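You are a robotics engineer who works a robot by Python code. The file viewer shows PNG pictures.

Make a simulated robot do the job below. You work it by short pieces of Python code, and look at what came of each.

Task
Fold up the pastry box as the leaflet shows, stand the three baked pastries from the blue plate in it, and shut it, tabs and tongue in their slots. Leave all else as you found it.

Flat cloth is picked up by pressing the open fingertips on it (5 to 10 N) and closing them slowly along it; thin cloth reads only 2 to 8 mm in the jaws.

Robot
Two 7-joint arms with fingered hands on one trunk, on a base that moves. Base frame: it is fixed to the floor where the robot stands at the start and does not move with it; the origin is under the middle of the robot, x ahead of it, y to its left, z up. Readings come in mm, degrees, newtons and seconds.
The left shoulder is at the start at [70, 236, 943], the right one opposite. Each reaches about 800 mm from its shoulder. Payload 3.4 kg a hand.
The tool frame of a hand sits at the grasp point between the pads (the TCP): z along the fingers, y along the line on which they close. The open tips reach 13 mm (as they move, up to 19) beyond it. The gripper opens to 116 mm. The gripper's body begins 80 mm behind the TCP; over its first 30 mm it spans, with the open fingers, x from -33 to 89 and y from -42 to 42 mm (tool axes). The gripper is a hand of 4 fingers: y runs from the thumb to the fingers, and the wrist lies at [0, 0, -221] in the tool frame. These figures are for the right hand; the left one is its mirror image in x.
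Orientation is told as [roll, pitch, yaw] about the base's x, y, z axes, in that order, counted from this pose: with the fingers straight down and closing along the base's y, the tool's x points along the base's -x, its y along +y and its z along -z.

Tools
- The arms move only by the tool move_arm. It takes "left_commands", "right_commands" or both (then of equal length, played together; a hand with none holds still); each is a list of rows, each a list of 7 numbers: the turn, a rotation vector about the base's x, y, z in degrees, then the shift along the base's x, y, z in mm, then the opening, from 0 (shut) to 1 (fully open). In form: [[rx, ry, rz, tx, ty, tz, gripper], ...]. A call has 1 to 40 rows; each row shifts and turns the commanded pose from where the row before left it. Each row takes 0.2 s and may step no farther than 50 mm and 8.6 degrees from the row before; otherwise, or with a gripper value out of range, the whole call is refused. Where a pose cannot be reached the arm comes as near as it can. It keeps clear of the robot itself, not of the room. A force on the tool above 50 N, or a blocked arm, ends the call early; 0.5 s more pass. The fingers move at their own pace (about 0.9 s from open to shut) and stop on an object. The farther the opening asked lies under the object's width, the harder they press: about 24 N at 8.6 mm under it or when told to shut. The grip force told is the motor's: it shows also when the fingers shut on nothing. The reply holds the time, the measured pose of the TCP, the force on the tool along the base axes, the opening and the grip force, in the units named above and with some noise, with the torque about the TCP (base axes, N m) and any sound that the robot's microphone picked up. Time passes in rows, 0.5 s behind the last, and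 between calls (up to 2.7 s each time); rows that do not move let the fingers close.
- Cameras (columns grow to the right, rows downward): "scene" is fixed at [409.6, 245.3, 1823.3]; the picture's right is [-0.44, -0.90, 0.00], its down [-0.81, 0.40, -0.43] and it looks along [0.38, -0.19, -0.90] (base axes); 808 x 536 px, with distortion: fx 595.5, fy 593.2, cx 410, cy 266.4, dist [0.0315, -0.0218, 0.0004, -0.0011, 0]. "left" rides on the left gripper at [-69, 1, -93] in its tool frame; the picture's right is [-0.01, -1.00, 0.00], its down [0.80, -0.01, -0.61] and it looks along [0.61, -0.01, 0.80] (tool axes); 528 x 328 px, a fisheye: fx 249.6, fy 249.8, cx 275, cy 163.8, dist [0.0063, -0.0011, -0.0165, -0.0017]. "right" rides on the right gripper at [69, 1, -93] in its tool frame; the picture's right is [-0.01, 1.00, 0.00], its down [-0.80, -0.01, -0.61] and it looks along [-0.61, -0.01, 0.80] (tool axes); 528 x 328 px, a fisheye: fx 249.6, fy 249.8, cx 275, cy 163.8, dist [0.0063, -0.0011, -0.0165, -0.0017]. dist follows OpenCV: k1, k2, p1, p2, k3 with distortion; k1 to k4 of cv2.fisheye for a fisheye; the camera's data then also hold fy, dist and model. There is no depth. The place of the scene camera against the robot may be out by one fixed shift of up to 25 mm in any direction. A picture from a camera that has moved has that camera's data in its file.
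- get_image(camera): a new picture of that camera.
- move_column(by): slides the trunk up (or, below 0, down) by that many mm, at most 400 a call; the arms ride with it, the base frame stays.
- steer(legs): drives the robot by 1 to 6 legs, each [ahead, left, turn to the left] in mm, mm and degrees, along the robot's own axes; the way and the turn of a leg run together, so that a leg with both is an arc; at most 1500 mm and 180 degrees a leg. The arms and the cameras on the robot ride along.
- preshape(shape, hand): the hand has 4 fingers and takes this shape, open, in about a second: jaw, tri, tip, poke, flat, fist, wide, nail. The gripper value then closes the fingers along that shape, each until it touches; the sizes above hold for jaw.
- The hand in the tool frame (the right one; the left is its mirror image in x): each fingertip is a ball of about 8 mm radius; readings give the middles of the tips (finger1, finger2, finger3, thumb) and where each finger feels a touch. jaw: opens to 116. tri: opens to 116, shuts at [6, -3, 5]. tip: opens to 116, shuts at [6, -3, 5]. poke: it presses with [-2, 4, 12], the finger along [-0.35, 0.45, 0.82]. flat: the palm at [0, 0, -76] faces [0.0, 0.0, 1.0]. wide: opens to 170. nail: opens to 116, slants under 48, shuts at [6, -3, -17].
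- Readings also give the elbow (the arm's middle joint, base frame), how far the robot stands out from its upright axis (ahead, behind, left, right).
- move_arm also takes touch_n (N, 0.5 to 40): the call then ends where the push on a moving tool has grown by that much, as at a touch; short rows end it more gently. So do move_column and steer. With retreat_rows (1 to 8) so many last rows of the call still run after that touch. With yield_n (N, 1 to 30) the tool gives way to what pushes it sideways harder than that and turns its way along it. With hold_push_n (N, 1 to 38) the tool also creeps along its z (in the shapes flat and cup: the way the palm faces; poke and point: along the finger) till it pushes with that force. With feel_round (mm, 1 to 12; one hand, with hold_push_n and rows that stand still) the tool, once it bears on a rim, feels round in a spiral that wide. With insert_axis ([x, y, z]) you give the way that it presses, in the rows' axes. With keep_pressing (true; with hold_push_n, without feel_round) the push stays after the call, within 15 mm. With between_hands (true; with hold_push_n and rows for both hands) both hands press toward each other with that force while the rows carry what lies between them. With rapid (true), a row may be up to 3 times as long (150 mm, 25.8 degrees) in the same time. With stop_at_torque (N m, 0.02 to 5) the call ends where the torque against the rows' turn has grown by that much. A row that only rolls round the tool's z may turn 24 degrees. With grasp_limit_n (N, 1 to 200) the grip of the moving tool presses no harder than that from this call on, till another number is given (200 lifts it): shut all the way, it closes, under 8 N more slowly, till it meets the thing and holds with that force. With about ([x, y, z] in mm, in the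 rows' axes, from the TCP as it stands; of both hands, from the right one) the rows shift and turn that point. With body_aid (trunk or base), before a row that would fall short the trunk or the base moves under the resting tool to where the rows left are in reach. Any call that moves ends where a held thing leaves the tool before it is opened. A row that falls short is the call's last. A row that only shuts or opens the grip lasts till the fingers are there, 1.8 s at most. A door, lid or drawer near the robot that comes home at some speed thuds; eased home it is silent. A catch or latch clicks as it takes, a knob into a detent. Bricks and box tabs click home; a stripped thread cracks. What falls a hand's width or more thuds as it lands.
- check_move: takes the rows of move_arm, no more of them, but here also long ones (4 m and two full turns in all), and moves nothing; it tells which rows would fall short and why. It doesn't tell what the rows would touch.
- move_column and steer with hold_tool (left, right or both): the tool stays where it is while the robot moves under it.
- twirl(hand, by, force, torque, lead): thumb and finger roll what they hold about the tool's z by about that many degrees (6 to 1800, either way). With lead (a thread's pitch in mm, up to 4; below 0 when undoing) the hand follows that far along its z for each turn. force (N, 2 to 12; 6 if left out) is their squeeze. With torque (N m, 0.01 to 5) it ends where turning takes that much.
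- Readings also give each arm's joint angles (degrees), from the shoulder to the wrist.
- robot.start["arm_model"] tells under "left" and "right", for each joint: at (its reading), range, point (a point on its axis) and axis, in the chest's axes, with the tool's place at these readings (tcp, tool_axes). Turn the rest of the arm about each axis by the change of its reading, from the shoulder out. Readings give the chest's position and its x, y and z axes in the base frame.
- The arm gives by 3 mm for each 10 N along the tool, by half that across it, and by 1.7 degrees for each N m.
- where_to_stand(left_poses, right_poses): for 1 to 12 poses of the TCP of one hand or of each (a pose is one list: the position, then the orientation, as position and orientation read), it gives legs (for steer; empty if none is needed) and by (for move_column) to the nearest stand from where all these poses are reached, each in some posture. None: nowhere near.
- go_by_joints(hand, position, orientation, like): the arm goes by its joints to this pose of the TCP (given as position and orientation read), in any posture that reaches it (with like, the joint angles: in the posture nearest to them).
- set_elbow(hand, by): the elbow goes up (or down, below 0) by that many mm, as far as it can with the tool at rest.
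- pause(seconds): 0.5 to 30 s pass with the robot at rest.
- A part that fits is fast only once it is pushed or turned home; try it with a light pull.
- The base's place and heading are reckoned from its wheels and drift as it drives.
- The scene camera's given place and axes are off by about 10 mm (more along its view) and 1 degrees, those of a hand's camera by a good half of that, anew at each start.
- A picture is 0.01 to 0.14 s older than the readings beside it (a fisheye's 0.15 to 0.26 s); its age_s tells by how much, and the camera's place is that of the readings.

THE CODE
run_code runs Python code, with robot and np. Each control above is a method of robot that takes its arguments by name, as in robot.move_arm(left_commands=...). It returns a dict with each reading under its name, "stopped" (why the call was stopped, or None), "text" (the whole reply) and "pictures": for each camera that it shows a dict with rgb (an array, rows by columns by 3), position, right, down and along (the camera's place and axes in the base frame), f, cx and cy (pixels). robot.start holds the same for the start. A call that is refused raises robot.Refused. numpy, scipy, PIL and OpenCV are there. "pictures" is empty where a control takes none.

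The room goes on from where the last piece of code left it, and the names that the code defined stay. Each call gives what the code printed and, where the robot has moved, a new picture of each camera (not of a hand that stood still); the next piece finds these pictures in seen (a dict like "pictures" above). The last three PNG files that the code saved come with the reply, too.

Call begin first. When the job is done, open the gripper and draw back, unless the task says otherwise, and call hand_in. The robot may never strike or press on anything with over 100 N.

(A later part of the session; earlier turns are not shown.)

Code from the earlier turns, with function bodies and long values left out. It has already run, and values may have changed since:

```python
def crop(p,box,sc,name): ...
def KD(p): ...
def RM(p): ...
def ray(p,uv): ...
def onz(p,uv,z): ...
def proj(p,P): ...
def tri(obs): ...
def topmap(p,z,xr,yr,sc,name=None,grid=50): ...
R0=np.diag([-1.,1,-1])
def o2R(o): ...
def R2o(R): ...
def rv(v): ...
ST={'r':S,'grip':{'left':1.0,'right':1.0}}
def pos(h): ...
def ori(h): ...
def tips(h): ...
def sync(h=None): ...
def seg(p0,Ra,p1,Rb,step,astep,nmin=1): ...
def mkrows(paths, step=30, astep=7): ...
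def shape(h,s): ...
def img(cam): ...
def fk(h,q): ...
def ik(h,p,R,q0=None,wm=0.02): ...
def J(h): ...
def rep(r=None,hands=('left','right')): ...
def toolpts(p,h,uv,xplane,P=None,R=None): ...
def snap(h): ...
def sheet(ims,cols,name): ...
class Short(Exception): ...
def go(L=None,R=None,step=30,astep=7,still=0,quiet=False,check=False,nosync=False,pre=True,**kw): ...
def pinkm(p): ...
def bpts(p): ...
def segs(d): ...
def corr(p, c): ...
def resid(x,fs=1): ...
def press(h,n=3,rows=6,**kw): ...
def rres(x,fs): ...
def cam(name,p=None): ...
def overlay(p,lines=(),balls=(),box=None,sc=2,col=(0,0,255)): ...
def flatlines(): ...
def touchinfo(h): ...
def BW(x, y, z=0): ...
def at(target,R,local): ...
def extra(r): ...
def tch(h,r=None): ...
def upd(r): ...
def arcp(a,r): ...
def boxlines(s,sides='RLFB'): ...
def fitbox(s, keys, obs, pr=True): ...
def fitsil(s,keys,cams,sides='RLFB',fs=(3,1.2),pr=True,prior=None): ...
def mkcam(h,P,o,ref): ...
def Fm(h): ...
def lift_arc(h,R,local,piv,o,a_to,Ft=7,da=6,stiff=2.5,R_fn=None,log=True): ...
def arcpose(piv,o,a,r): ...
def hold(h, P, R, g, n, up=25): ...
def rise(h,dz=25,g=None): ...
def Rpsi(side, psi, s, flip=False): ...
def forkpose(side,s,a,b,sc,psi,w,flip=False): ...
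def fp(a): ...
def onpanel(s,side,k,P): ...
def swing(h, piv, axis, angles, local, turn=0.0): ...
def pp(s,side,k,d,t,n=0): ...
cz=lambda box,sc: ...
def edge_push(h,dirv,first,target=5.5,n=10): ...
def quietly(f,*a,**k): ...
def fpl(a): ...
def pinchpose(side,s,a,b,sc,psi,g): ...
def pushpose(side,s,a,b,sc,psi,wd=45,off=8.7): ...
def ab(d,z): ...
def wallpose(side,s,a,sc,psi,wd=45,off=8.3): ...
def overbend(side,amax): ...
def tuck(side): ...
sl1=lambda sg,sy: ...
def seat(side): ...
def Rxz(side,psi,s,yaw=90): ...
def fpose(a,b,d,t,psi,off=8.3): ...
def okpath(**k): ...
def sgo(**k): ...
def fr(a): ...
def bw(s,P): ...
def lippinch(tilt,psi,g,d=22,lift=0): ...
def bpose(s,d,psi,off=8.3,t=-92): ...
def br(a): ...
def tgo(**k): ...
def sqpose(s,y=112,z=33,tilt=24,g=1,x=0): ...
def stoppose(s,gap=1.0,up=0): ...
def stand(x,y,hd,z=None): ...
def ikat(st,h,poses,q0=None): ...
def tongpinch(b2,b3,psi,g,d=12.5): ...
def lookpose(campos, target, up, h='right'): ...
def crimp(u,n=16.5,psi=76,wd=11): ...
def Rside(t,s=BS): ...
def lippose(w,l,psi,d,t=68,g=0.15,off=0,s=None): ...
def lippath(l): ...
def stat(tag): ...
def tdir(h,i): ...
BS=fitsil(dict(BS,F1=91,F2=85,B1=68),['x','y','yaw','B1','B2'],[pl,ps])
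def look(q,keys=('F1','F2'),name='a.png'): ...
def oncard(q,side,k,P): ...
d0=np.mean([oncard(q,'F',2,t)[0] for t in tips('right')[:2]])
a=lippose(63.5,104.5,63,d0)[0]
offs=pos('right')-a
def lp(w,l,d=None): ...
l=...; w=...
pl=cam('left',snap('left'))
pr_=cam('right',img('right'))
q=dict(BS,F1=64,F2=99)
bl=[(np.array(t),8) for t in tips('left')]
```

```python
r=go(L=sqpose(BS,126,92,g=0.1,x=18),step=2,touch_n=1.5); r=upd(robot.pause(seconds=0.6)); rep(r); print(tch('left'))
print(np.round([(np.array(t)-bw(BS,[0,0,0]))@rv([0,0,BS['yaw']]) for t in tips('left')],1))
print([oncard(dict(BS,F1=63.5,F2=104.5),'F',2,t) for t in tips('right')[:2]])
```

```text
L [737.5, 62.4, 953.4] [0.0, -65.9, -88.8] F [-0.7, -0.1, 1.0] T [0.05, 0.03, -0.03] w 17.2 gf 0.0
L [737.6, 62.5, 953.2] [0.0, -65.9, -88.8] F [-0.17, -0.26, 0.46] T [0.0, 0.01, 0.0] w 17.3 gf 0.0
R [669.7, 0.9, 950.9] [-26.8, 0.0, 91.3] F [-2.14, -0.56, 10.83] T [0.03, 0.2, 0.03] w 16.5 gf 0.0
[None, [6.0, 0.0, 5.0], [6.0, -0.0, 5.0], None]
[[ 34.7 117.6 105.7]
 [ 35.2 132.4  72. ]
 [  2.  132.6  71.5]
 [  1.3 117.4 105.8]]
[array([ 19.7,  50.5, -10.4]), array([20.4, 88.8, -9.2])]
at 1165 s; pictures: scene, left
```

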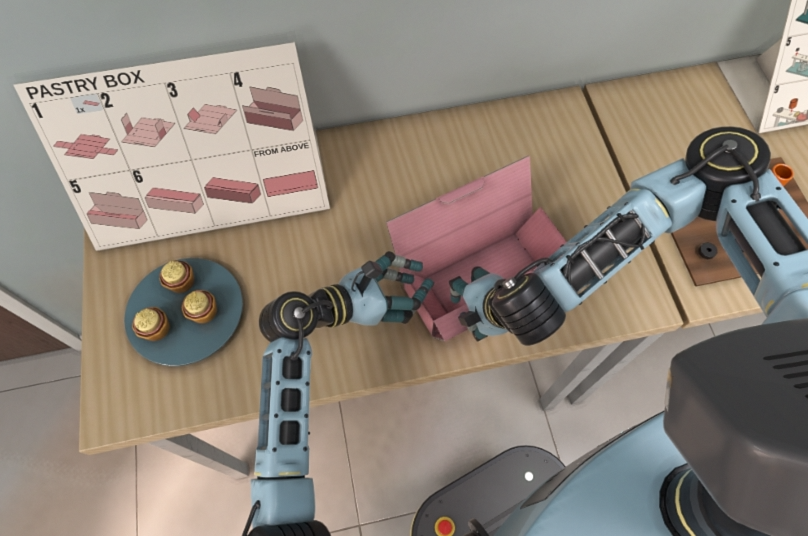

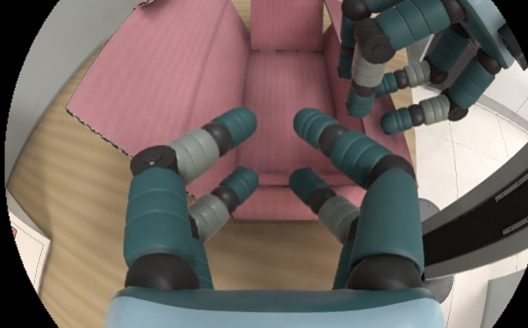

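```python
P0=pos('right').copy(); R_=ori('right').copy()
def cb(w,l,d=20): return pp(dict(BS,F1=w,F2=l),'F',2,d,68,-9.8)
def lp2(w,l,d=20): return (P0+cb(w,l,d)-cb(63.5,104.5),R_,0.15)
for w,l in ((61,105),(58.5,107),(57.5,112)):
    go(R=lp2(w,l),step=2,still=2,quiet=True); stat((w,l))
    if np.linalg.norm(Fm('right'))>15: break
def look2(q):
    pr_=cam('right',snap('right')); pl=cam('left',img('left')); bl=[(np.array(t),8) for t in tips('right')]
    sheet([overlay(pl,boxlines(q),bl,box=(200,0,480,250),sc=2.2),overlay(pr_,boxlines(q),bl,box=(170,0,400,250),sc=2.2),overlay(pr_,[],[],box=(170,0,400,250),sc=2.2)],3,'a.png'); return pr_,pl
_=look2(dict(BS,F1=w,F2=l))
```

```text
(61, 105) [667.3  -1.  948.8] F [-1.06  0.49  6.84] [[0.35, -0.1, -0.93], [0.35, -0.21, -0.92], None, None] | L [0.16 0.   1.3 ] [0.01, 0.0, -0.02] 17.2
  ! off right [ 1.  -1.4 -3.6] 0.2
(58.5, 107) [664.6  -0.6 945. ] F [-1.13 -3.07  4.57] [[0.3, 0.49, -0.82], [0.29, 0.45, -0.84], None, None] | L [0.33 0.47 0.79] [0.02, -0.02, 0.02] 17.2
(57.5, 112) [663.    3.3 947.1] F [-0.76 -1.55  3.87] [[0.17, 0.1, -0.98], [0.28, 0.0, -0.96], None, None] | L [-0.05  0.12  1.24] [0.08, 0.04, -0.03] 17.7
at 1169 s; pictures: scene, right, a.png
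```

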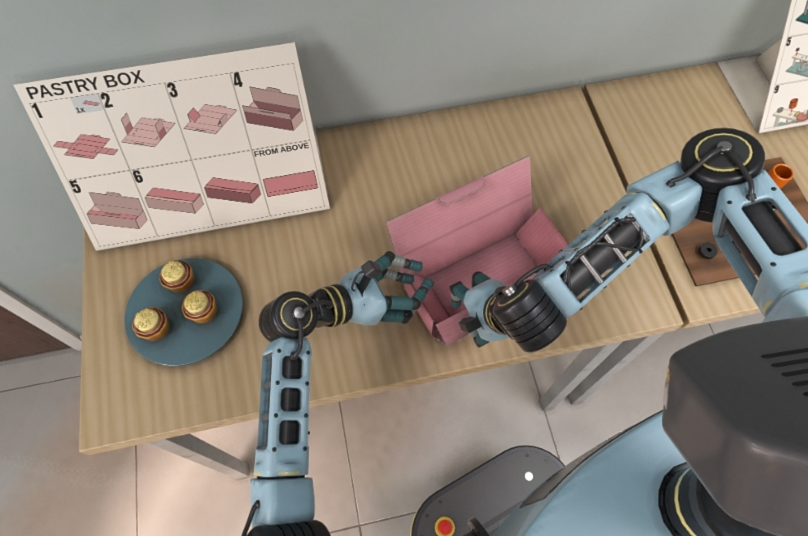

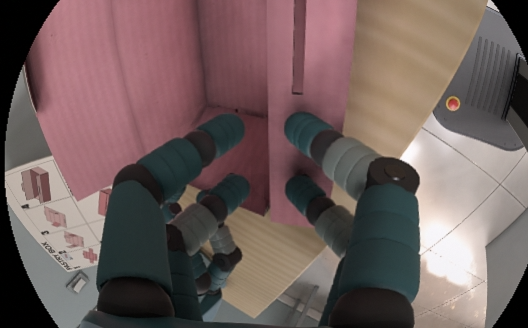

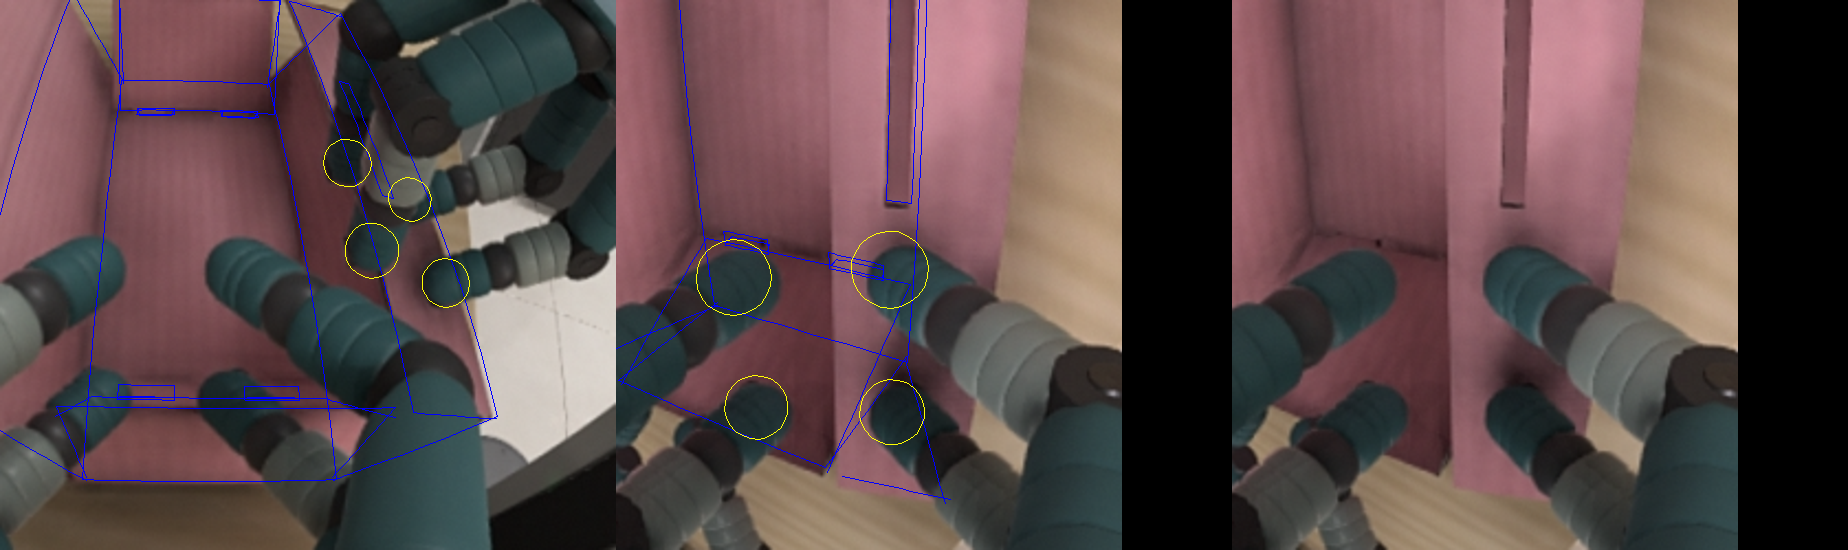

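```python
go(R=(pos('right')+[3,0,14],None,None),step=4,quiet=True)
sgo(R=(pos('right')+[0,-25,30],None,None),step=12)
pr_=cam('right',snap('right')); pl=cam('left',img('left')); ps=cam('scene',img('scene'))
q=fitsil(dict(BS,F1=65,F2=88),['x','y','yaw','F1','F2','B1','B2'],[pr_,pl,ps])
sheet([overlay(pl,boxlines(q),[],box=(200,0,480,250),sc=2.2),overlay(pr_,boxlines(q),[],box=(170,0,400,250),sc=2.2),overlay(ps,boxlines(q),[],box=(380,140,600,360),sc=2.5)],3,'a.png')
```

```text
R [666.9, -21.2, 990.0] [-26.9, 0.0, 91.4] F [0.1, -0.5, 0.7] T [-0.01, -0.01, -0.02] w 17.2 gf 0.0
{'x': 727.8, 'y': -67.7, 'yaw': 0.6, 'F1': 55.2, 'F2': 96.5, 'B1': 64.9, 'B2': 6.9} med 0.56
at 1172 s; pictures: scene, right, a.png
```

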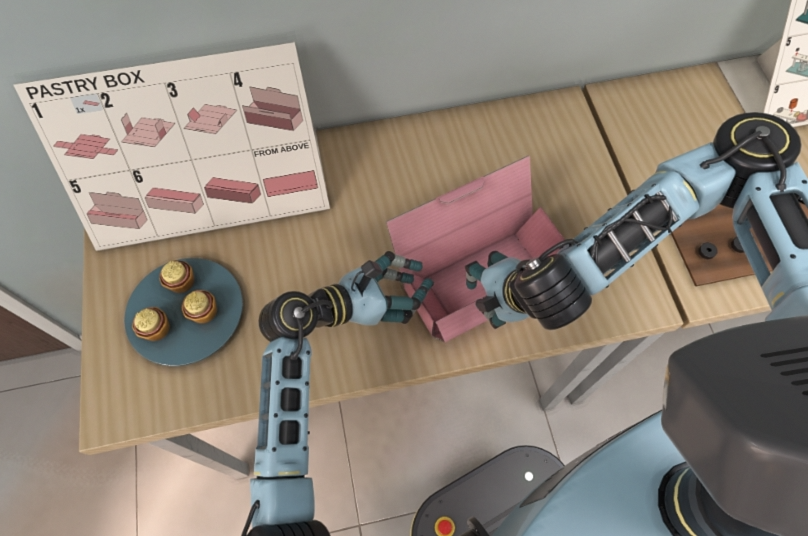

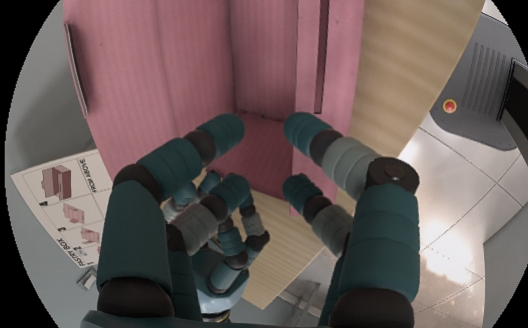

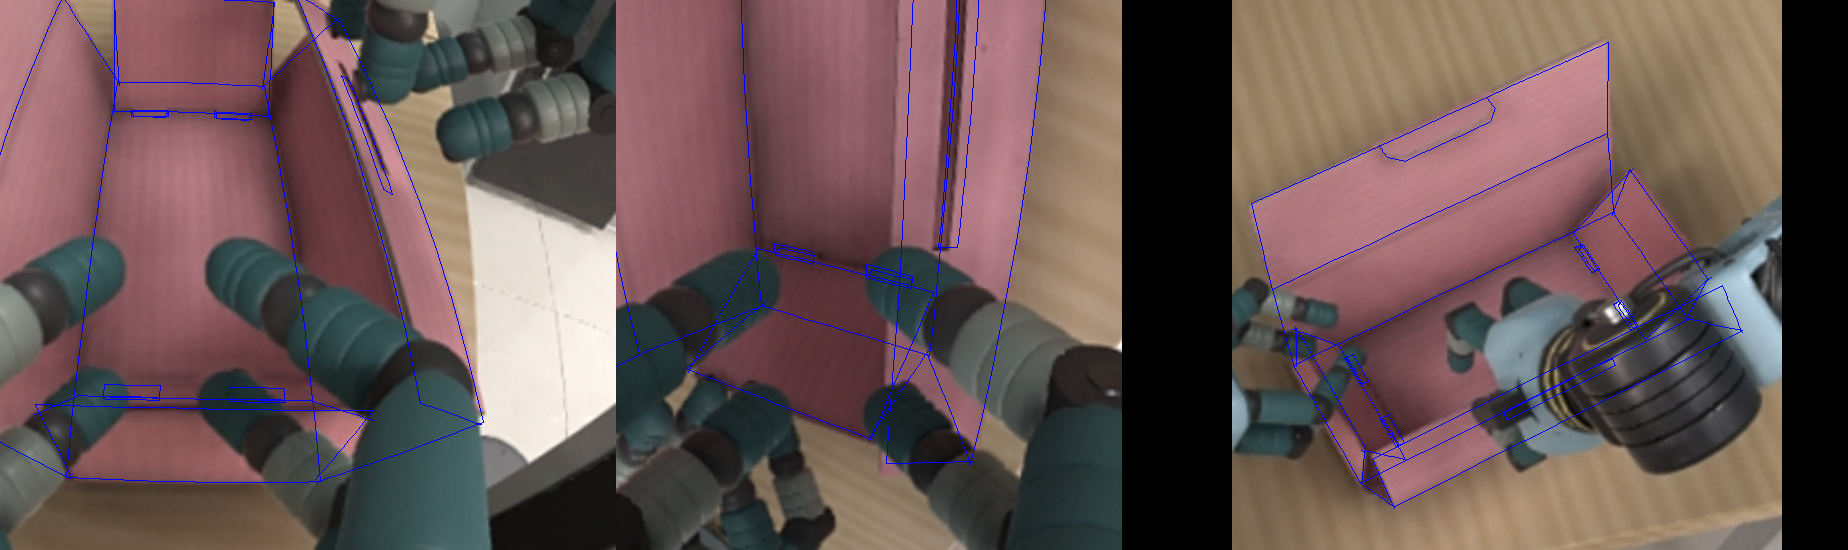

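```python
sgo(R=[(np.array([670,-120,1010.]),Rxz('F',75,BS),0.6),(np.array([680,-235,975.]),Rside(30),1.0),(np.array([680,-235,945.]),Rside(38),1.0)])
pr_=cam('right',snap('right')); ps=cam('scene',img('scene'))
q=fitsil(dict(BS,F1=65,F2=88),['x','y','yaw','F1','F2','B1','B2'],[pr_,ps])
sheet([overlay(pr_,boxlines(q),[],box=(80,0,400,200),sc=2.9),overlay(pr_,[],[],box=(80,0,400,200),sc=2.9)],2,'a.png')
```

```text
R [678.7, -236.9, 945.7] [0.0, -37.7, 90.9] F [0.2, -1.0, 0.3] T [0.0, -0.02, 0.0] w 115.5 gf 0.0
{'x': 723.4, 'y': -71.9, 'yaw': 1.3, 'F1': 60.7, 'F2': 83.9, 'B1': 66.0, 'B2': 0.0} med 0.68
at 1176 s; pictures: scene, right, a.png
```

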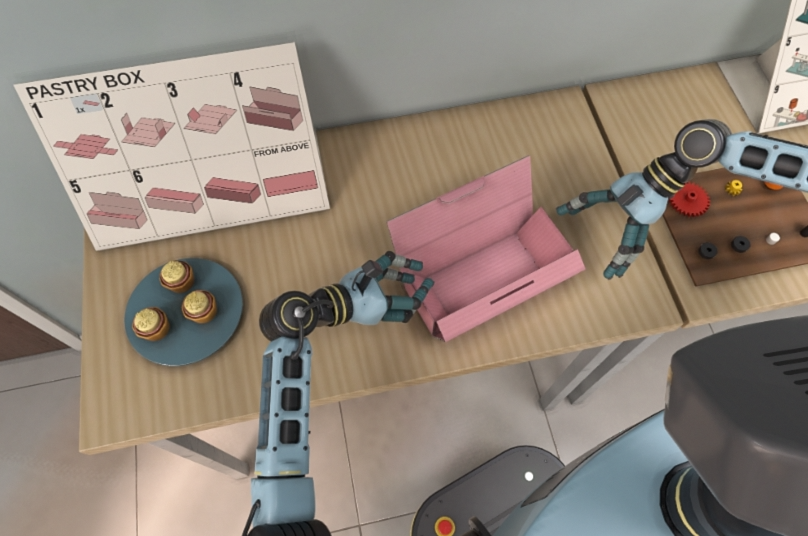

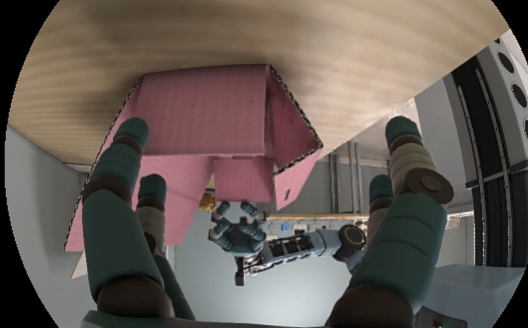

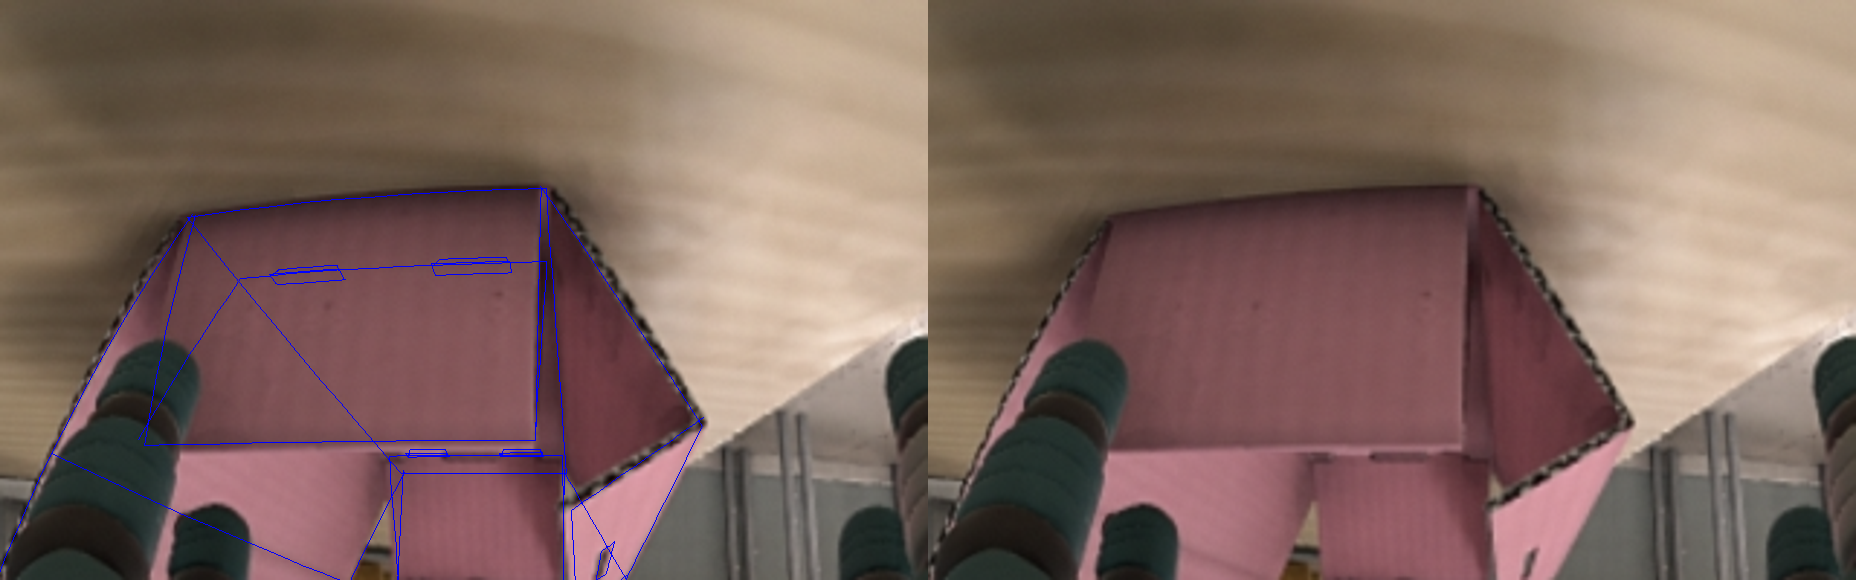

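```python
def endpts(p,uvs,s,y):
    n=rv([0,0,s['yaw']])@np.array([0,1.,0]); o=bw(s,[0,y,0]); out=[]
    for uv in uvs:
        d=ray(p,uv); d=d[1] if isinstance(d,tuple) else d
        d=np.array(d).reshape(3); t=((o-p['position'])@n)/(d@n); out.append((p['position']+t*d-bw(s,[0,0,0]))@rv([0,0,s['yaw']]))
    return np.array(out)
def angs(E):
    v=np.diff(E[:,[0,2]],axis=0); return np.round(np.degrees(np.arctan2(v[:,1],v[:,0])),1),np.round(np.linalg.norm(v,axis=1),1)
uv=np.array([(553,190),(700,421),(565,501)])/2.9+[80,0]-.5
for y in (-67,-70,-72):
    E=endpts(pr_,uv,dict(q,y=y),-132.7); print(np.round(E,1).tolist(),angs(E))
```

```text
[[-51.1, -132.7, -3.3], [-84.3, -132.7, 59.7], [-54.4, -132.7, 77.7]] (array([117.8,  31.2]), array([71.2, 34.9]))
[[-51.1, -132.7, -1.0], [-83.7, -132.7, 60.7], [-54.4, -132.7, 78.4]] (array([117.8,  31.2]), array([69.8, 34.2]))
[[-51.2, -132.7, 0.5], [-83.3, -132.7, 61.5], [-54.4, -132.7, 78.9]] (array([117.8,  31.2]), array([68.9, 33.7]))
at 1176 s; pictures: none, as the robot has not moved
```

```python
BS=dict(BS,x=722.2,y=-68.3,yaw=1.3,F1=62.2,F2=86.6,B1=67,B2=-1)
def lp3(w,l,d=25,off=0): return lippose(w,l,63,d,t=-72,off=off)
sgo(R=[(np.array([675,-235,1000.]),Rside(25),0.15),lp3(62,87,27,off=25),lp3(62,87,27,off=4)],quiet=True)
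for w,l,d in ((62,97,26.5),(60,105,25.5),(58,112,24.5)):
    go(R=lp3(w,l,d,off=-1.5),step=2,still=2,quiet=True); stat((w,l))
    if np.linalg.norm(Fm('right'))>13: break
pr_=cam('right',snap('right')); pl=cam('left',img('left')); ps=cam('scene',img('scene')); q=dict(BS,F1=w,F2=l); bl=[(np.array(t),8) for t in tips('right')]
sheet([overlay(pl,boxlines(q),bl,box=(280,0,480,250),sc=2.4),overlay(pr_,boxlines(q),bl,box=(170,0,400,250),sc=2.4),overlay(ps,boxlines(q),[],box=(400,240,520,360),sc=5)],3,'a.png')
```

```text
right hand would fall short: row 8 (row 8: joint 4 at its end (1 is at the shoulder); short by 14.0 mm and 5.0 degrees; another posture of the arm reaches the last pose; with body_aid the robot looks for a place from which the rows are in reach)
right fingertips at the last pose, as now bent (base frame): [[613.0, -160.0, 929.0], [611.0, -122.0, 928.0], [730.0, -120.0, 988.0], [730.0, -158.0, 989.0]]
Traceback (most recent call last):
  File "code105", line 3, in <module>
    sgo(R=[(np.array([675,-235,1000.]),Rside(25),0.15),lp3(62,87,27,off=25),lp3(62,87,27,off=4)],quiet=True)
    ~~~^^^^^^^^^^^^^^^^^^^^^^^^^^^^^^^^^^^^^^^^^^^^^^^^^^^^^^^^^^^^^^^^^^^^^^^^^^^^^^^^^^^^^^^^^^^^^^^^^^^^^
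  File "code61", line 10, in sgo
    if not okpath(**kk): raise Short()
                         ^^^^^^^^^^^^^
Short
at 1176 s; pictures: scene
```

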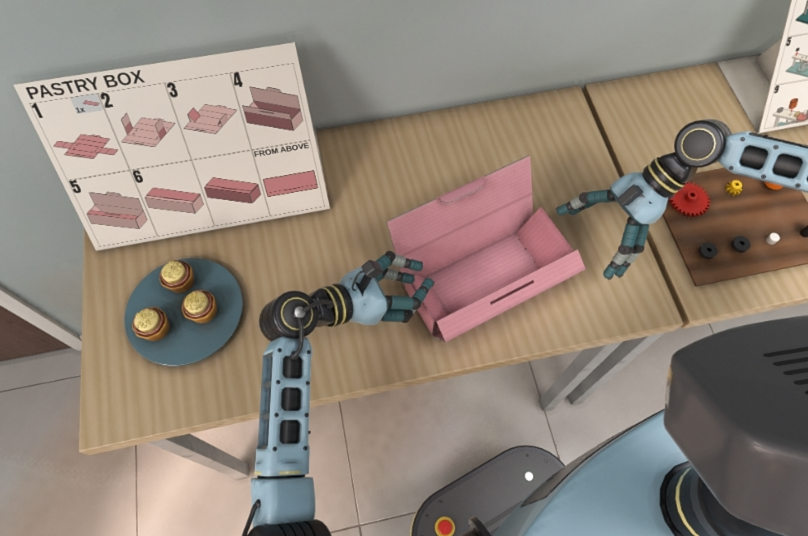

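```python
def lp3(w,l,d=25,off=0): return lippose(w,l,84,d,t=-68,off=off)
pth=[(np.array([675,-235,1000.]),Rside(25),0.15),lp3(62,87,27,off=25),lp3(62,87,27,off=4)]
assert okpath(R=pth+[lp3(56,122,24)])
sgo(R=pth,quiet=True)
for w,l,d in ((62,97,26.5),(60,105,25.5),(58,112,24.5)):
    go(R=lp3(w,l,d,off=-1.5),step=2,still=2,quiet=True); stat((w,l))
    if np.linalg.norm(Fm('right'))>13: break
pr_=cam('right',snap('right')); pl=cam('left',img('left')); ps=cam('scene',img('scene')); q=dict(BS,F1=w,F2=l); bl=[(np.array(t),8) for t in tips('right')]
sheet([overlay(pl,boxlines(q),bl,box=(280,0,480,250),sc=2.4),overlay(pr_,boxlines(q),bl,box=(170,0,400,250),sc=2.4),overlay(ps,boxlines(q),[],box=(400,240,520,360),sc=5)],3,'a.png')
```

```text
(62, 97) [ 677.9 -136.2  950.5] F [-0.21  0.28  2.64] [[0.1, -0.11, -0.99], [-0.12, -0.11, -0.99], None, None] | L [0.26 0.14 1.01] [0.02, 0.02, -0.02] 17.8
(60, 105) [ 676.2 -136.4  945.6] F [-0.5   1.28  4.27] [[-0.01, -0.0, -1.0], [-0.1, -0.1, -0.99], None, None] | L [0.39 0.11 0.68] [-0.03, -0.04, 0.02] 17.8
(58, 112) [ 673.4 -136.9  942.8] F [-0.99  0.87  5.43] [[-0.1, -0.1, -0.99], [-0.19, -0.1, -0.98], None, None] | L [ 0.43 -0.14  0.52] [-0.03, 0.02, 0.02] 17.8
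at 1183 s; pictures: scene, right, a.png
```

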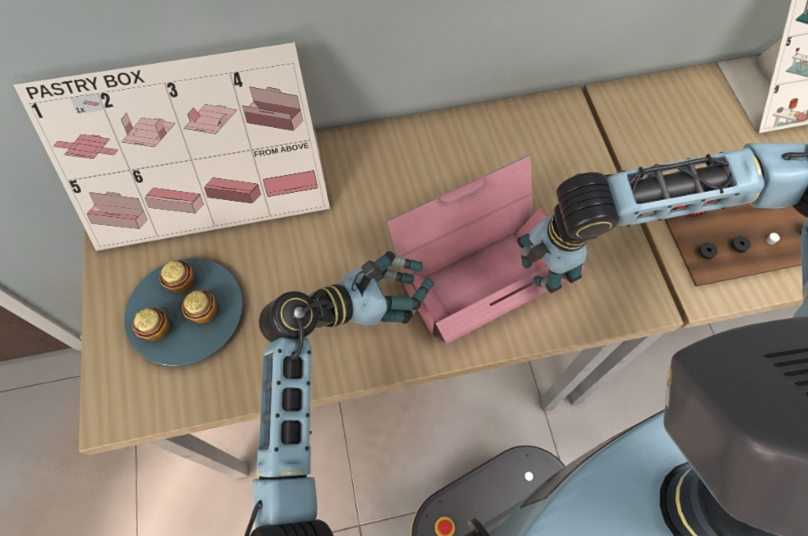

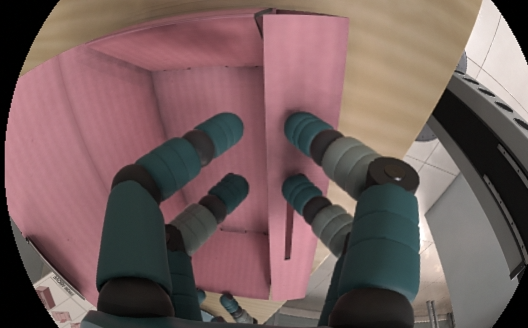

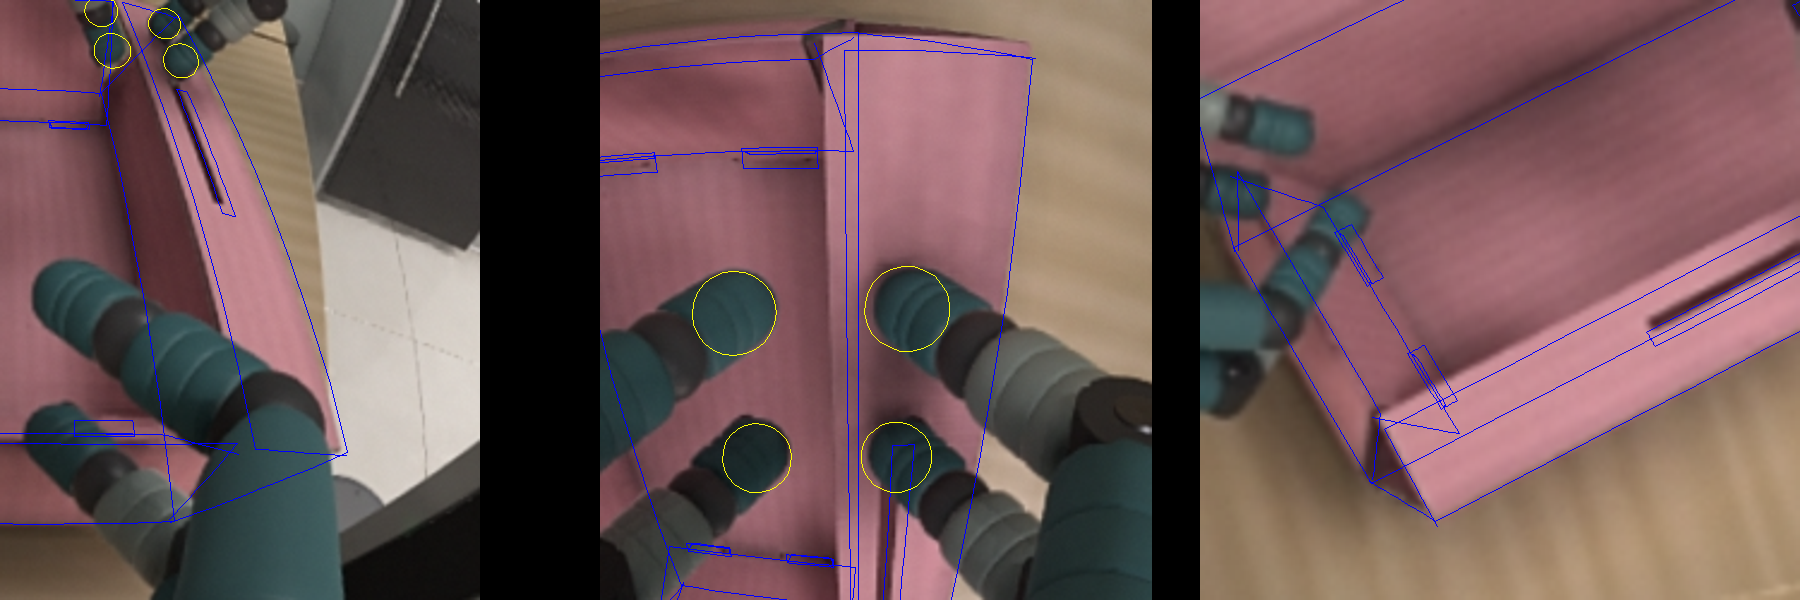

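```python
for w,l,d in ((56,115,24.5),(55,120,24.5),(54.5,125,24.5)):
    go(R=lp3(w,l,d,off=-1.5),step=2,still=2,quiet=True); stat((w,l))
    if np.linalg.norm(Fm('right'))>12: break
pr_=cam('right',snap('right')); pl=cam('left',img('left')); ps=cam('scene',img('scene')); q=dict(BS,F1=57,F2=120); bl=[(np.array(t),8) for t in tips('right')]
sheet([overlay(pl,boxlines(q),bl,box=(280,0,480,250),sc=2.4),overlay(pr_,boxlines(q),bl,box=(170,0,400,250),sc=2.4),overlay(ps,boxlines(q),[],box=(400,240,520,360),sc=5)],3,'a.png')
```

```text
(56, 115) [ 672.6 -136.7  940.8] F [-1.74  1.73  6.85] [[0.09, 0.1, -0.99], [-0.26, 0.11, -0.96], None, None] | L [-0.01  0.01  0.49] [-0.01, 0.01, 0.01] 17.7
(55, 120) [ 671.2 -136.3  937.9] F [-1.86  1.7   7.83] [[-0.13, 0.11, -0.99], [-0.22, -0.21, -0.95], None, None] | L [-0.36  0.38  0.53] [-0.02, -0.02, -0.02] 17.7
(54.5, 125) [ 673.3 -138.1  936.3] F [-1.71  1.54  8.48] [[-0.13, 0.0, -0.99], [-0.1, -0.1, -0.99], None, None] | L [0.05 0.23 0.05] [-0.02, 0.03, 0.03] 18.3
at 1187 s; pictures: scene, right, a.png
```

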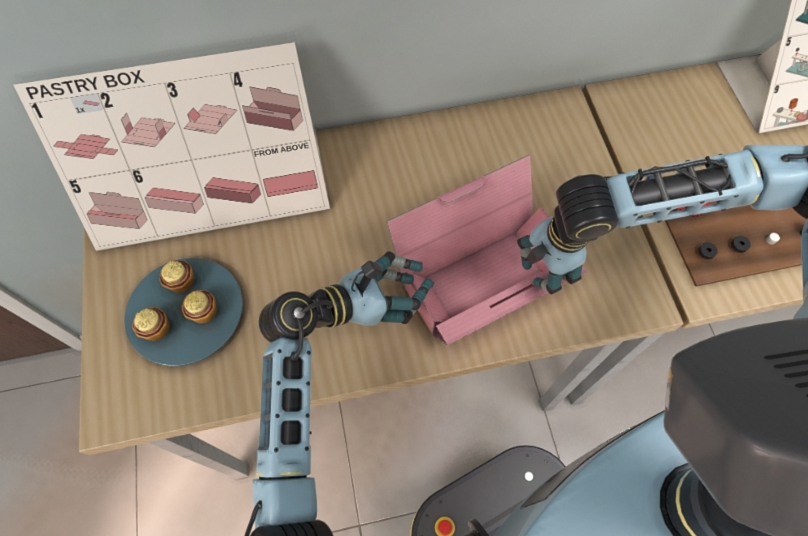

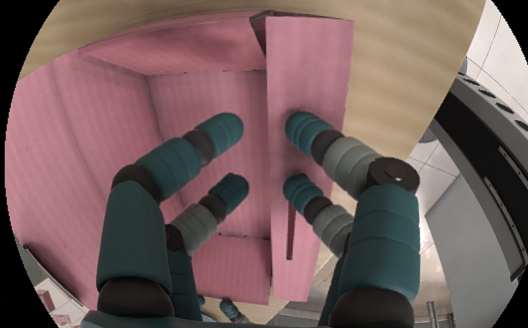

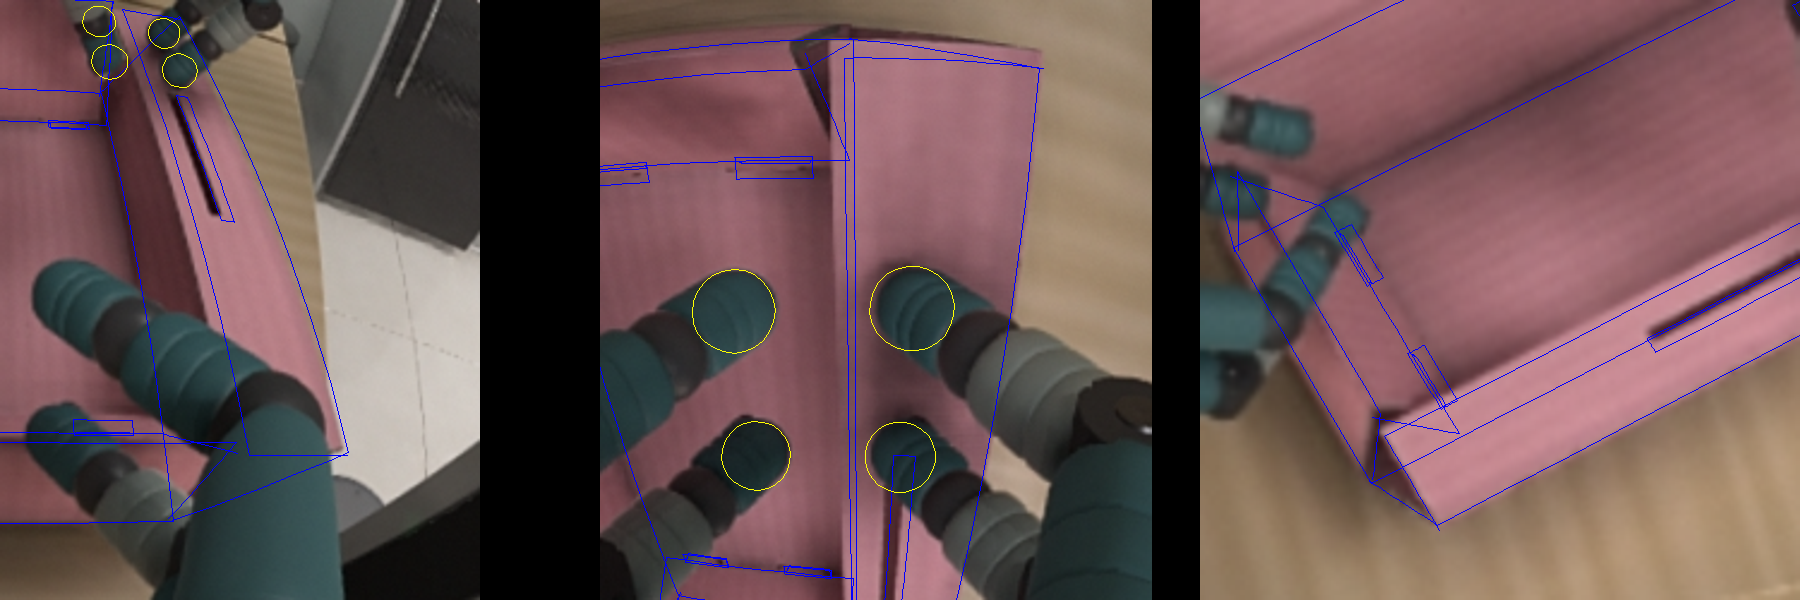

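```python
go(R=lp3(57,108,25),step=2,quiet=True); go(R=lp3(60,88,26,off=22),step=6,quiet=True)
sgo(R=[(np.array([675,-235,990.]),Rside(25),1.0),(np.array([680,-240,945.]),Rside(38),1.0)])
pr_=cam('right',snap('right')); ps=cam('scene',img('scene'))
q=fitsil(dict(BS,F1=61,F2=94),['x','y','yaw','F1','F2','B1','B2'],[pr_,ps])
sheet([overlay(pr_,boxlines(q),[],box=(80,0,400,200),sc=2.9),overlay(pr_,[],[],box=(80,0,400,200),sc=2.9)],2,'a.png')
```

```text
R [680.5, -240.1, 944.1] [0.1, -38.2, 90.9] F [-1.0, 0.4, 0.4] T [-0.01, -0.01, 0.02] w 116.0 gf 0.1
{'x': 725.8, 'y': -72.8, 'yaw': 2.0, 'F1': 59.1, 'F2': 92.7, 'B1': 63.8, 'B2': 5.1} med 0.59
at 1193 s; pictures: scene, right, a.png
```

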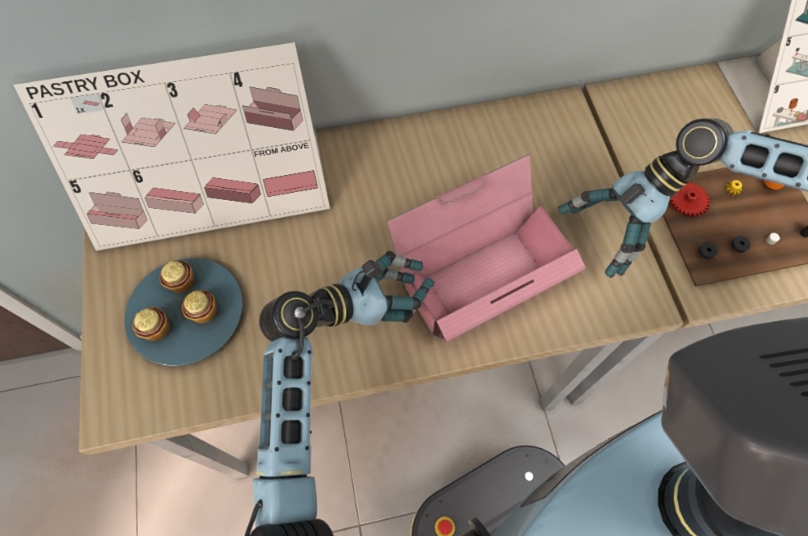

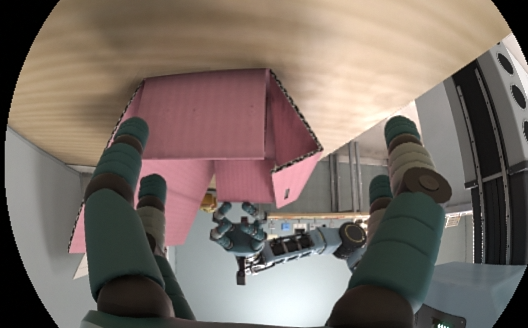

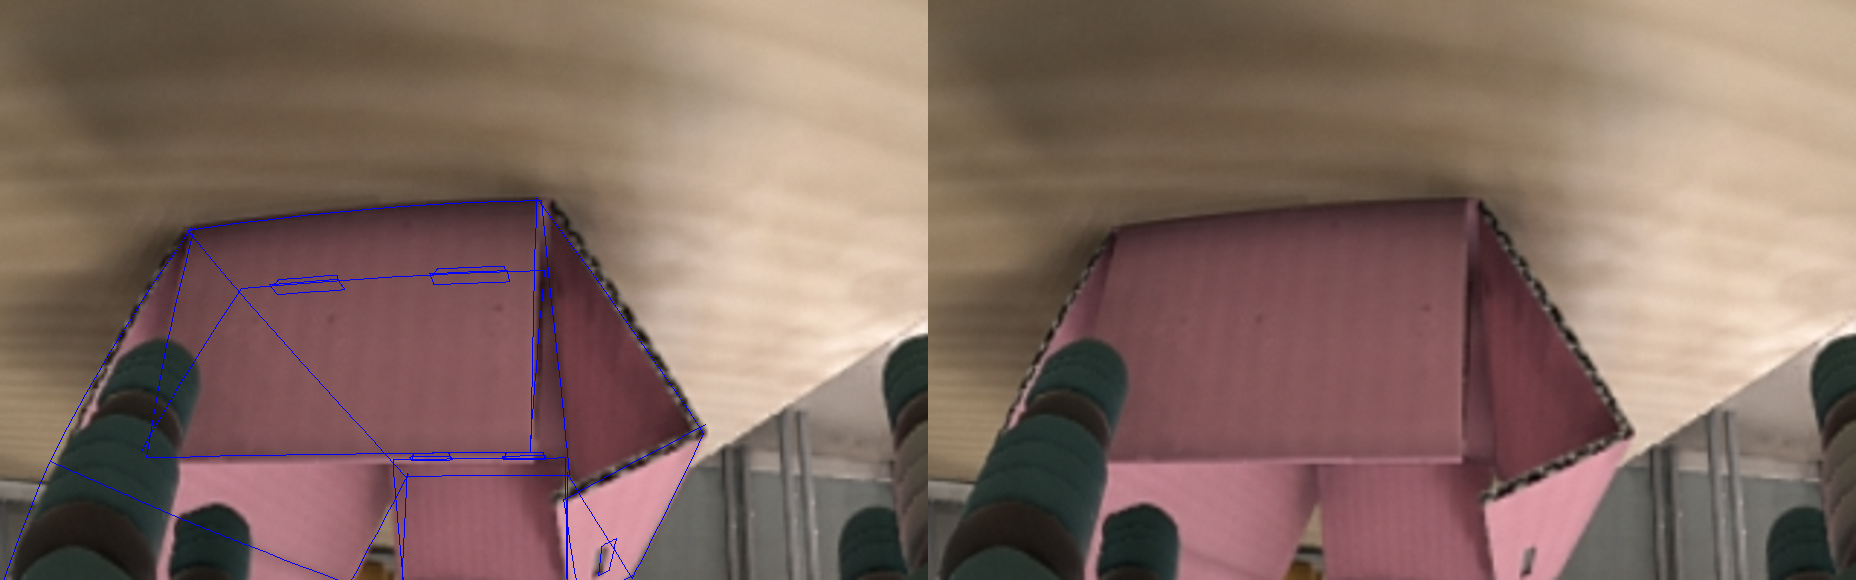

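```python
BS=dict(BS,x=723.0,y=-69,yaw=1.6,F1=62,F2=93.5,B1=67,B2=-1)
go(L=(pos('left')+[0,8,30],None,None),step=6,quiet=True)
sgo(L=[(np.array([738,150,1030.]),None,None),(np.array([750,230,1040.]),rv([-25,0,0])@rv([0,0,-60])@R0,0.5),(np.array([770,300,1030.]),rv([0,-15,0])@R0,1.0)])
shape('left','jaw')
sgo(R=(np.array([705,-265,1010.]),Rside(20),1.0))
print(J('left'),J('right')); print(ST['r']['text'])
```

```text
L [771.6, 300.9, 1030.4] [0.1, -14.9, -0.1] F [-0.5, 0.2, 0.2] T [0.0, -0.01, -0.04] w 167.9 gf 0.1
left jaw [[-18.8, 66.5, 4.9], [19.5, 67.6, 4.3], [19.2, -67.7, 4.4], [-19.6, -67.4, 3.8]] 115.2
R [705.9, -264.7, 1009.3] [-0.1, -20.1, 90.9] F [0.7, -1.1, -0.1] T [0.03, 0.01, -0.01] w 116.0 gf 0.1
[49.0, 50.8, -38.1, 109.4, -118.9, 102.0, -52.0] [80.1, 80.8, -82.6, 110.4, 105.1, -78.1, -151.4]
t: 1202.6
left_position: [771.7, 300.7, 1030.8]
left_orientation: [0.0, -14.8, -0.1]
left_ft_force: [0.1, 0.1, 1.2]
left_ft_torque: [-0.02, 0.03, 0.0]
left_grip_width: 115.2
left_gripper_force: 0.0
left_shape: jaw
left_fingertips: [[-18.9, 66.0, 3.6], [18.9, 65.4, 5.2], [19.9, -66.5, 4.5], [-18.4, -65.8, 4.1]]
left_joint angles: [49.0, 50.8, -38.1, 109.4, -118.9, 102.0, -52.0]
left_elbow: [483.5, 462.1, 1133.1]
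right_position: [705.9, -264.7, 1009.3]
right_orientation: [-0.1, -20.1, 90.9]
right_ft_force: [0.7, -1.1, -0.1]
right_ft_torque: [0.03, 0.01, -0.01]
right_grip_width: 116.0
right_gripper_force: 0.1
right_shape: jaw
right_fingertips: [[19.1, 66.6, 4.7], [-18.5, 66.1, 4.4], [-18.5, -66.0, 4.6], [18.9, -65.4, 5.1]]
right_joint angles: [80.1, 80.8, -82.6, 110.4, 105.1, -78.1, -151.4]
right_elbow: [429.2, -476.0, 1228.5]
right joints allow a turn about the tool's z of: [320.0, -20.0]
trunk travel left (down, up): [-744.0, 196.0]
robot x, y, heading: [269.5, 20.7, 2.2]
stands out: [572.0, 263.0, 514.0, 565.0]
chest position: [274.0, 20.5, 1237.6]
chest axes: [[0.9994, 0.0349, -0.0024], [-0.0349, 0.9994, 0.0004], [0.0024, -0.0003, 1.0]]
at 1203 s; pictures: scene, right, left
```

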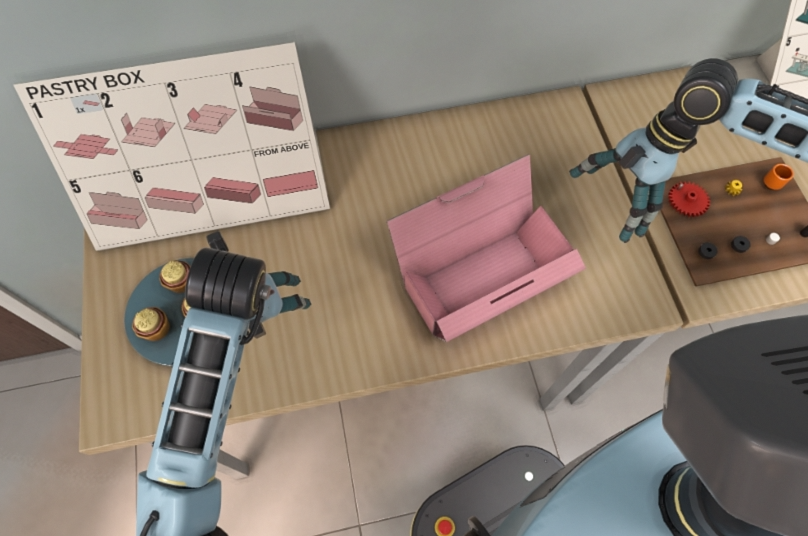

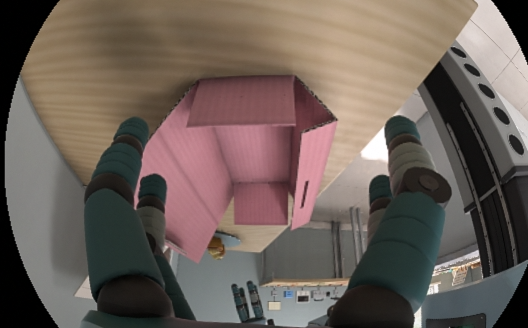

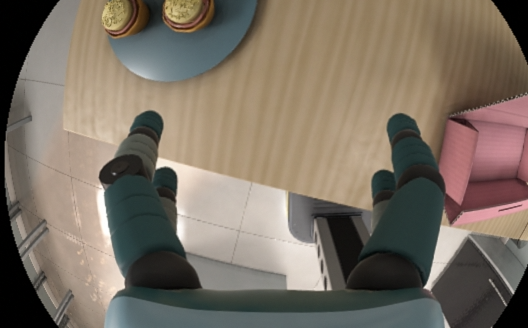

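```python
def Rl(yaw,tilt=0):
    # left hand, turned by yaw, the wrist leaning toward the camera's side by tilt
    return rv([0,0,yaw])@rv([0,tilt,0])@R0
print(Rl(180,25)@np.array([-69,1,-93]), Rl(180,25)@np.array([.61,0,.8]))
views=[]
sgo(L=[(np.array([790,330,1010.]),rv([0,-15,0])@Rl(70),1.0),(np.array([800,380,980.]),rv([0,-15,0])@Rl(140),1.0),(np.array([825,435,935.]),Rl(180,25),1.0)])
views.append(cam('left',snap('left'))); print(J('left'))
sgo(L=[(np.array([820,400,960.]),Rl(160,25),1.0),(np.array([850,340,945.]),rv([0,-12,0])@Rl(130,22),1.0)])
views.append(cam('left',snap('left'))); print(J('left'))
sheet([overlay(v,[],box=(130,20,430,230),sc=3) for v in views],2,'a.png')
```

```text
[-101.84   -1.     55.13] [ 0.89 -0.   -0.47]
L [824.3, 434.7, 933.7] [-0.1, 24.8, 180.1] F [-0.6, 0.2, -0.5] T [-0.02, 0.05, 0.0] w 115.2 gf 0.1
[22.7, 39.6, -5.9, 91.5, -140.0, 85.1, 93.7]
L [849.8, 339.3, 946.3] [-10.5, 29.2, 125.3] F [-0.5, -0.5, 1.3] T [0.01, -0.01, -0.02] w 115.2 gf 0.0
[29.3, 38.2, -14.3, 88.1, -124.3, 80.2, 47.6]
at 1212 s; pictures: scene, left, a.png
```

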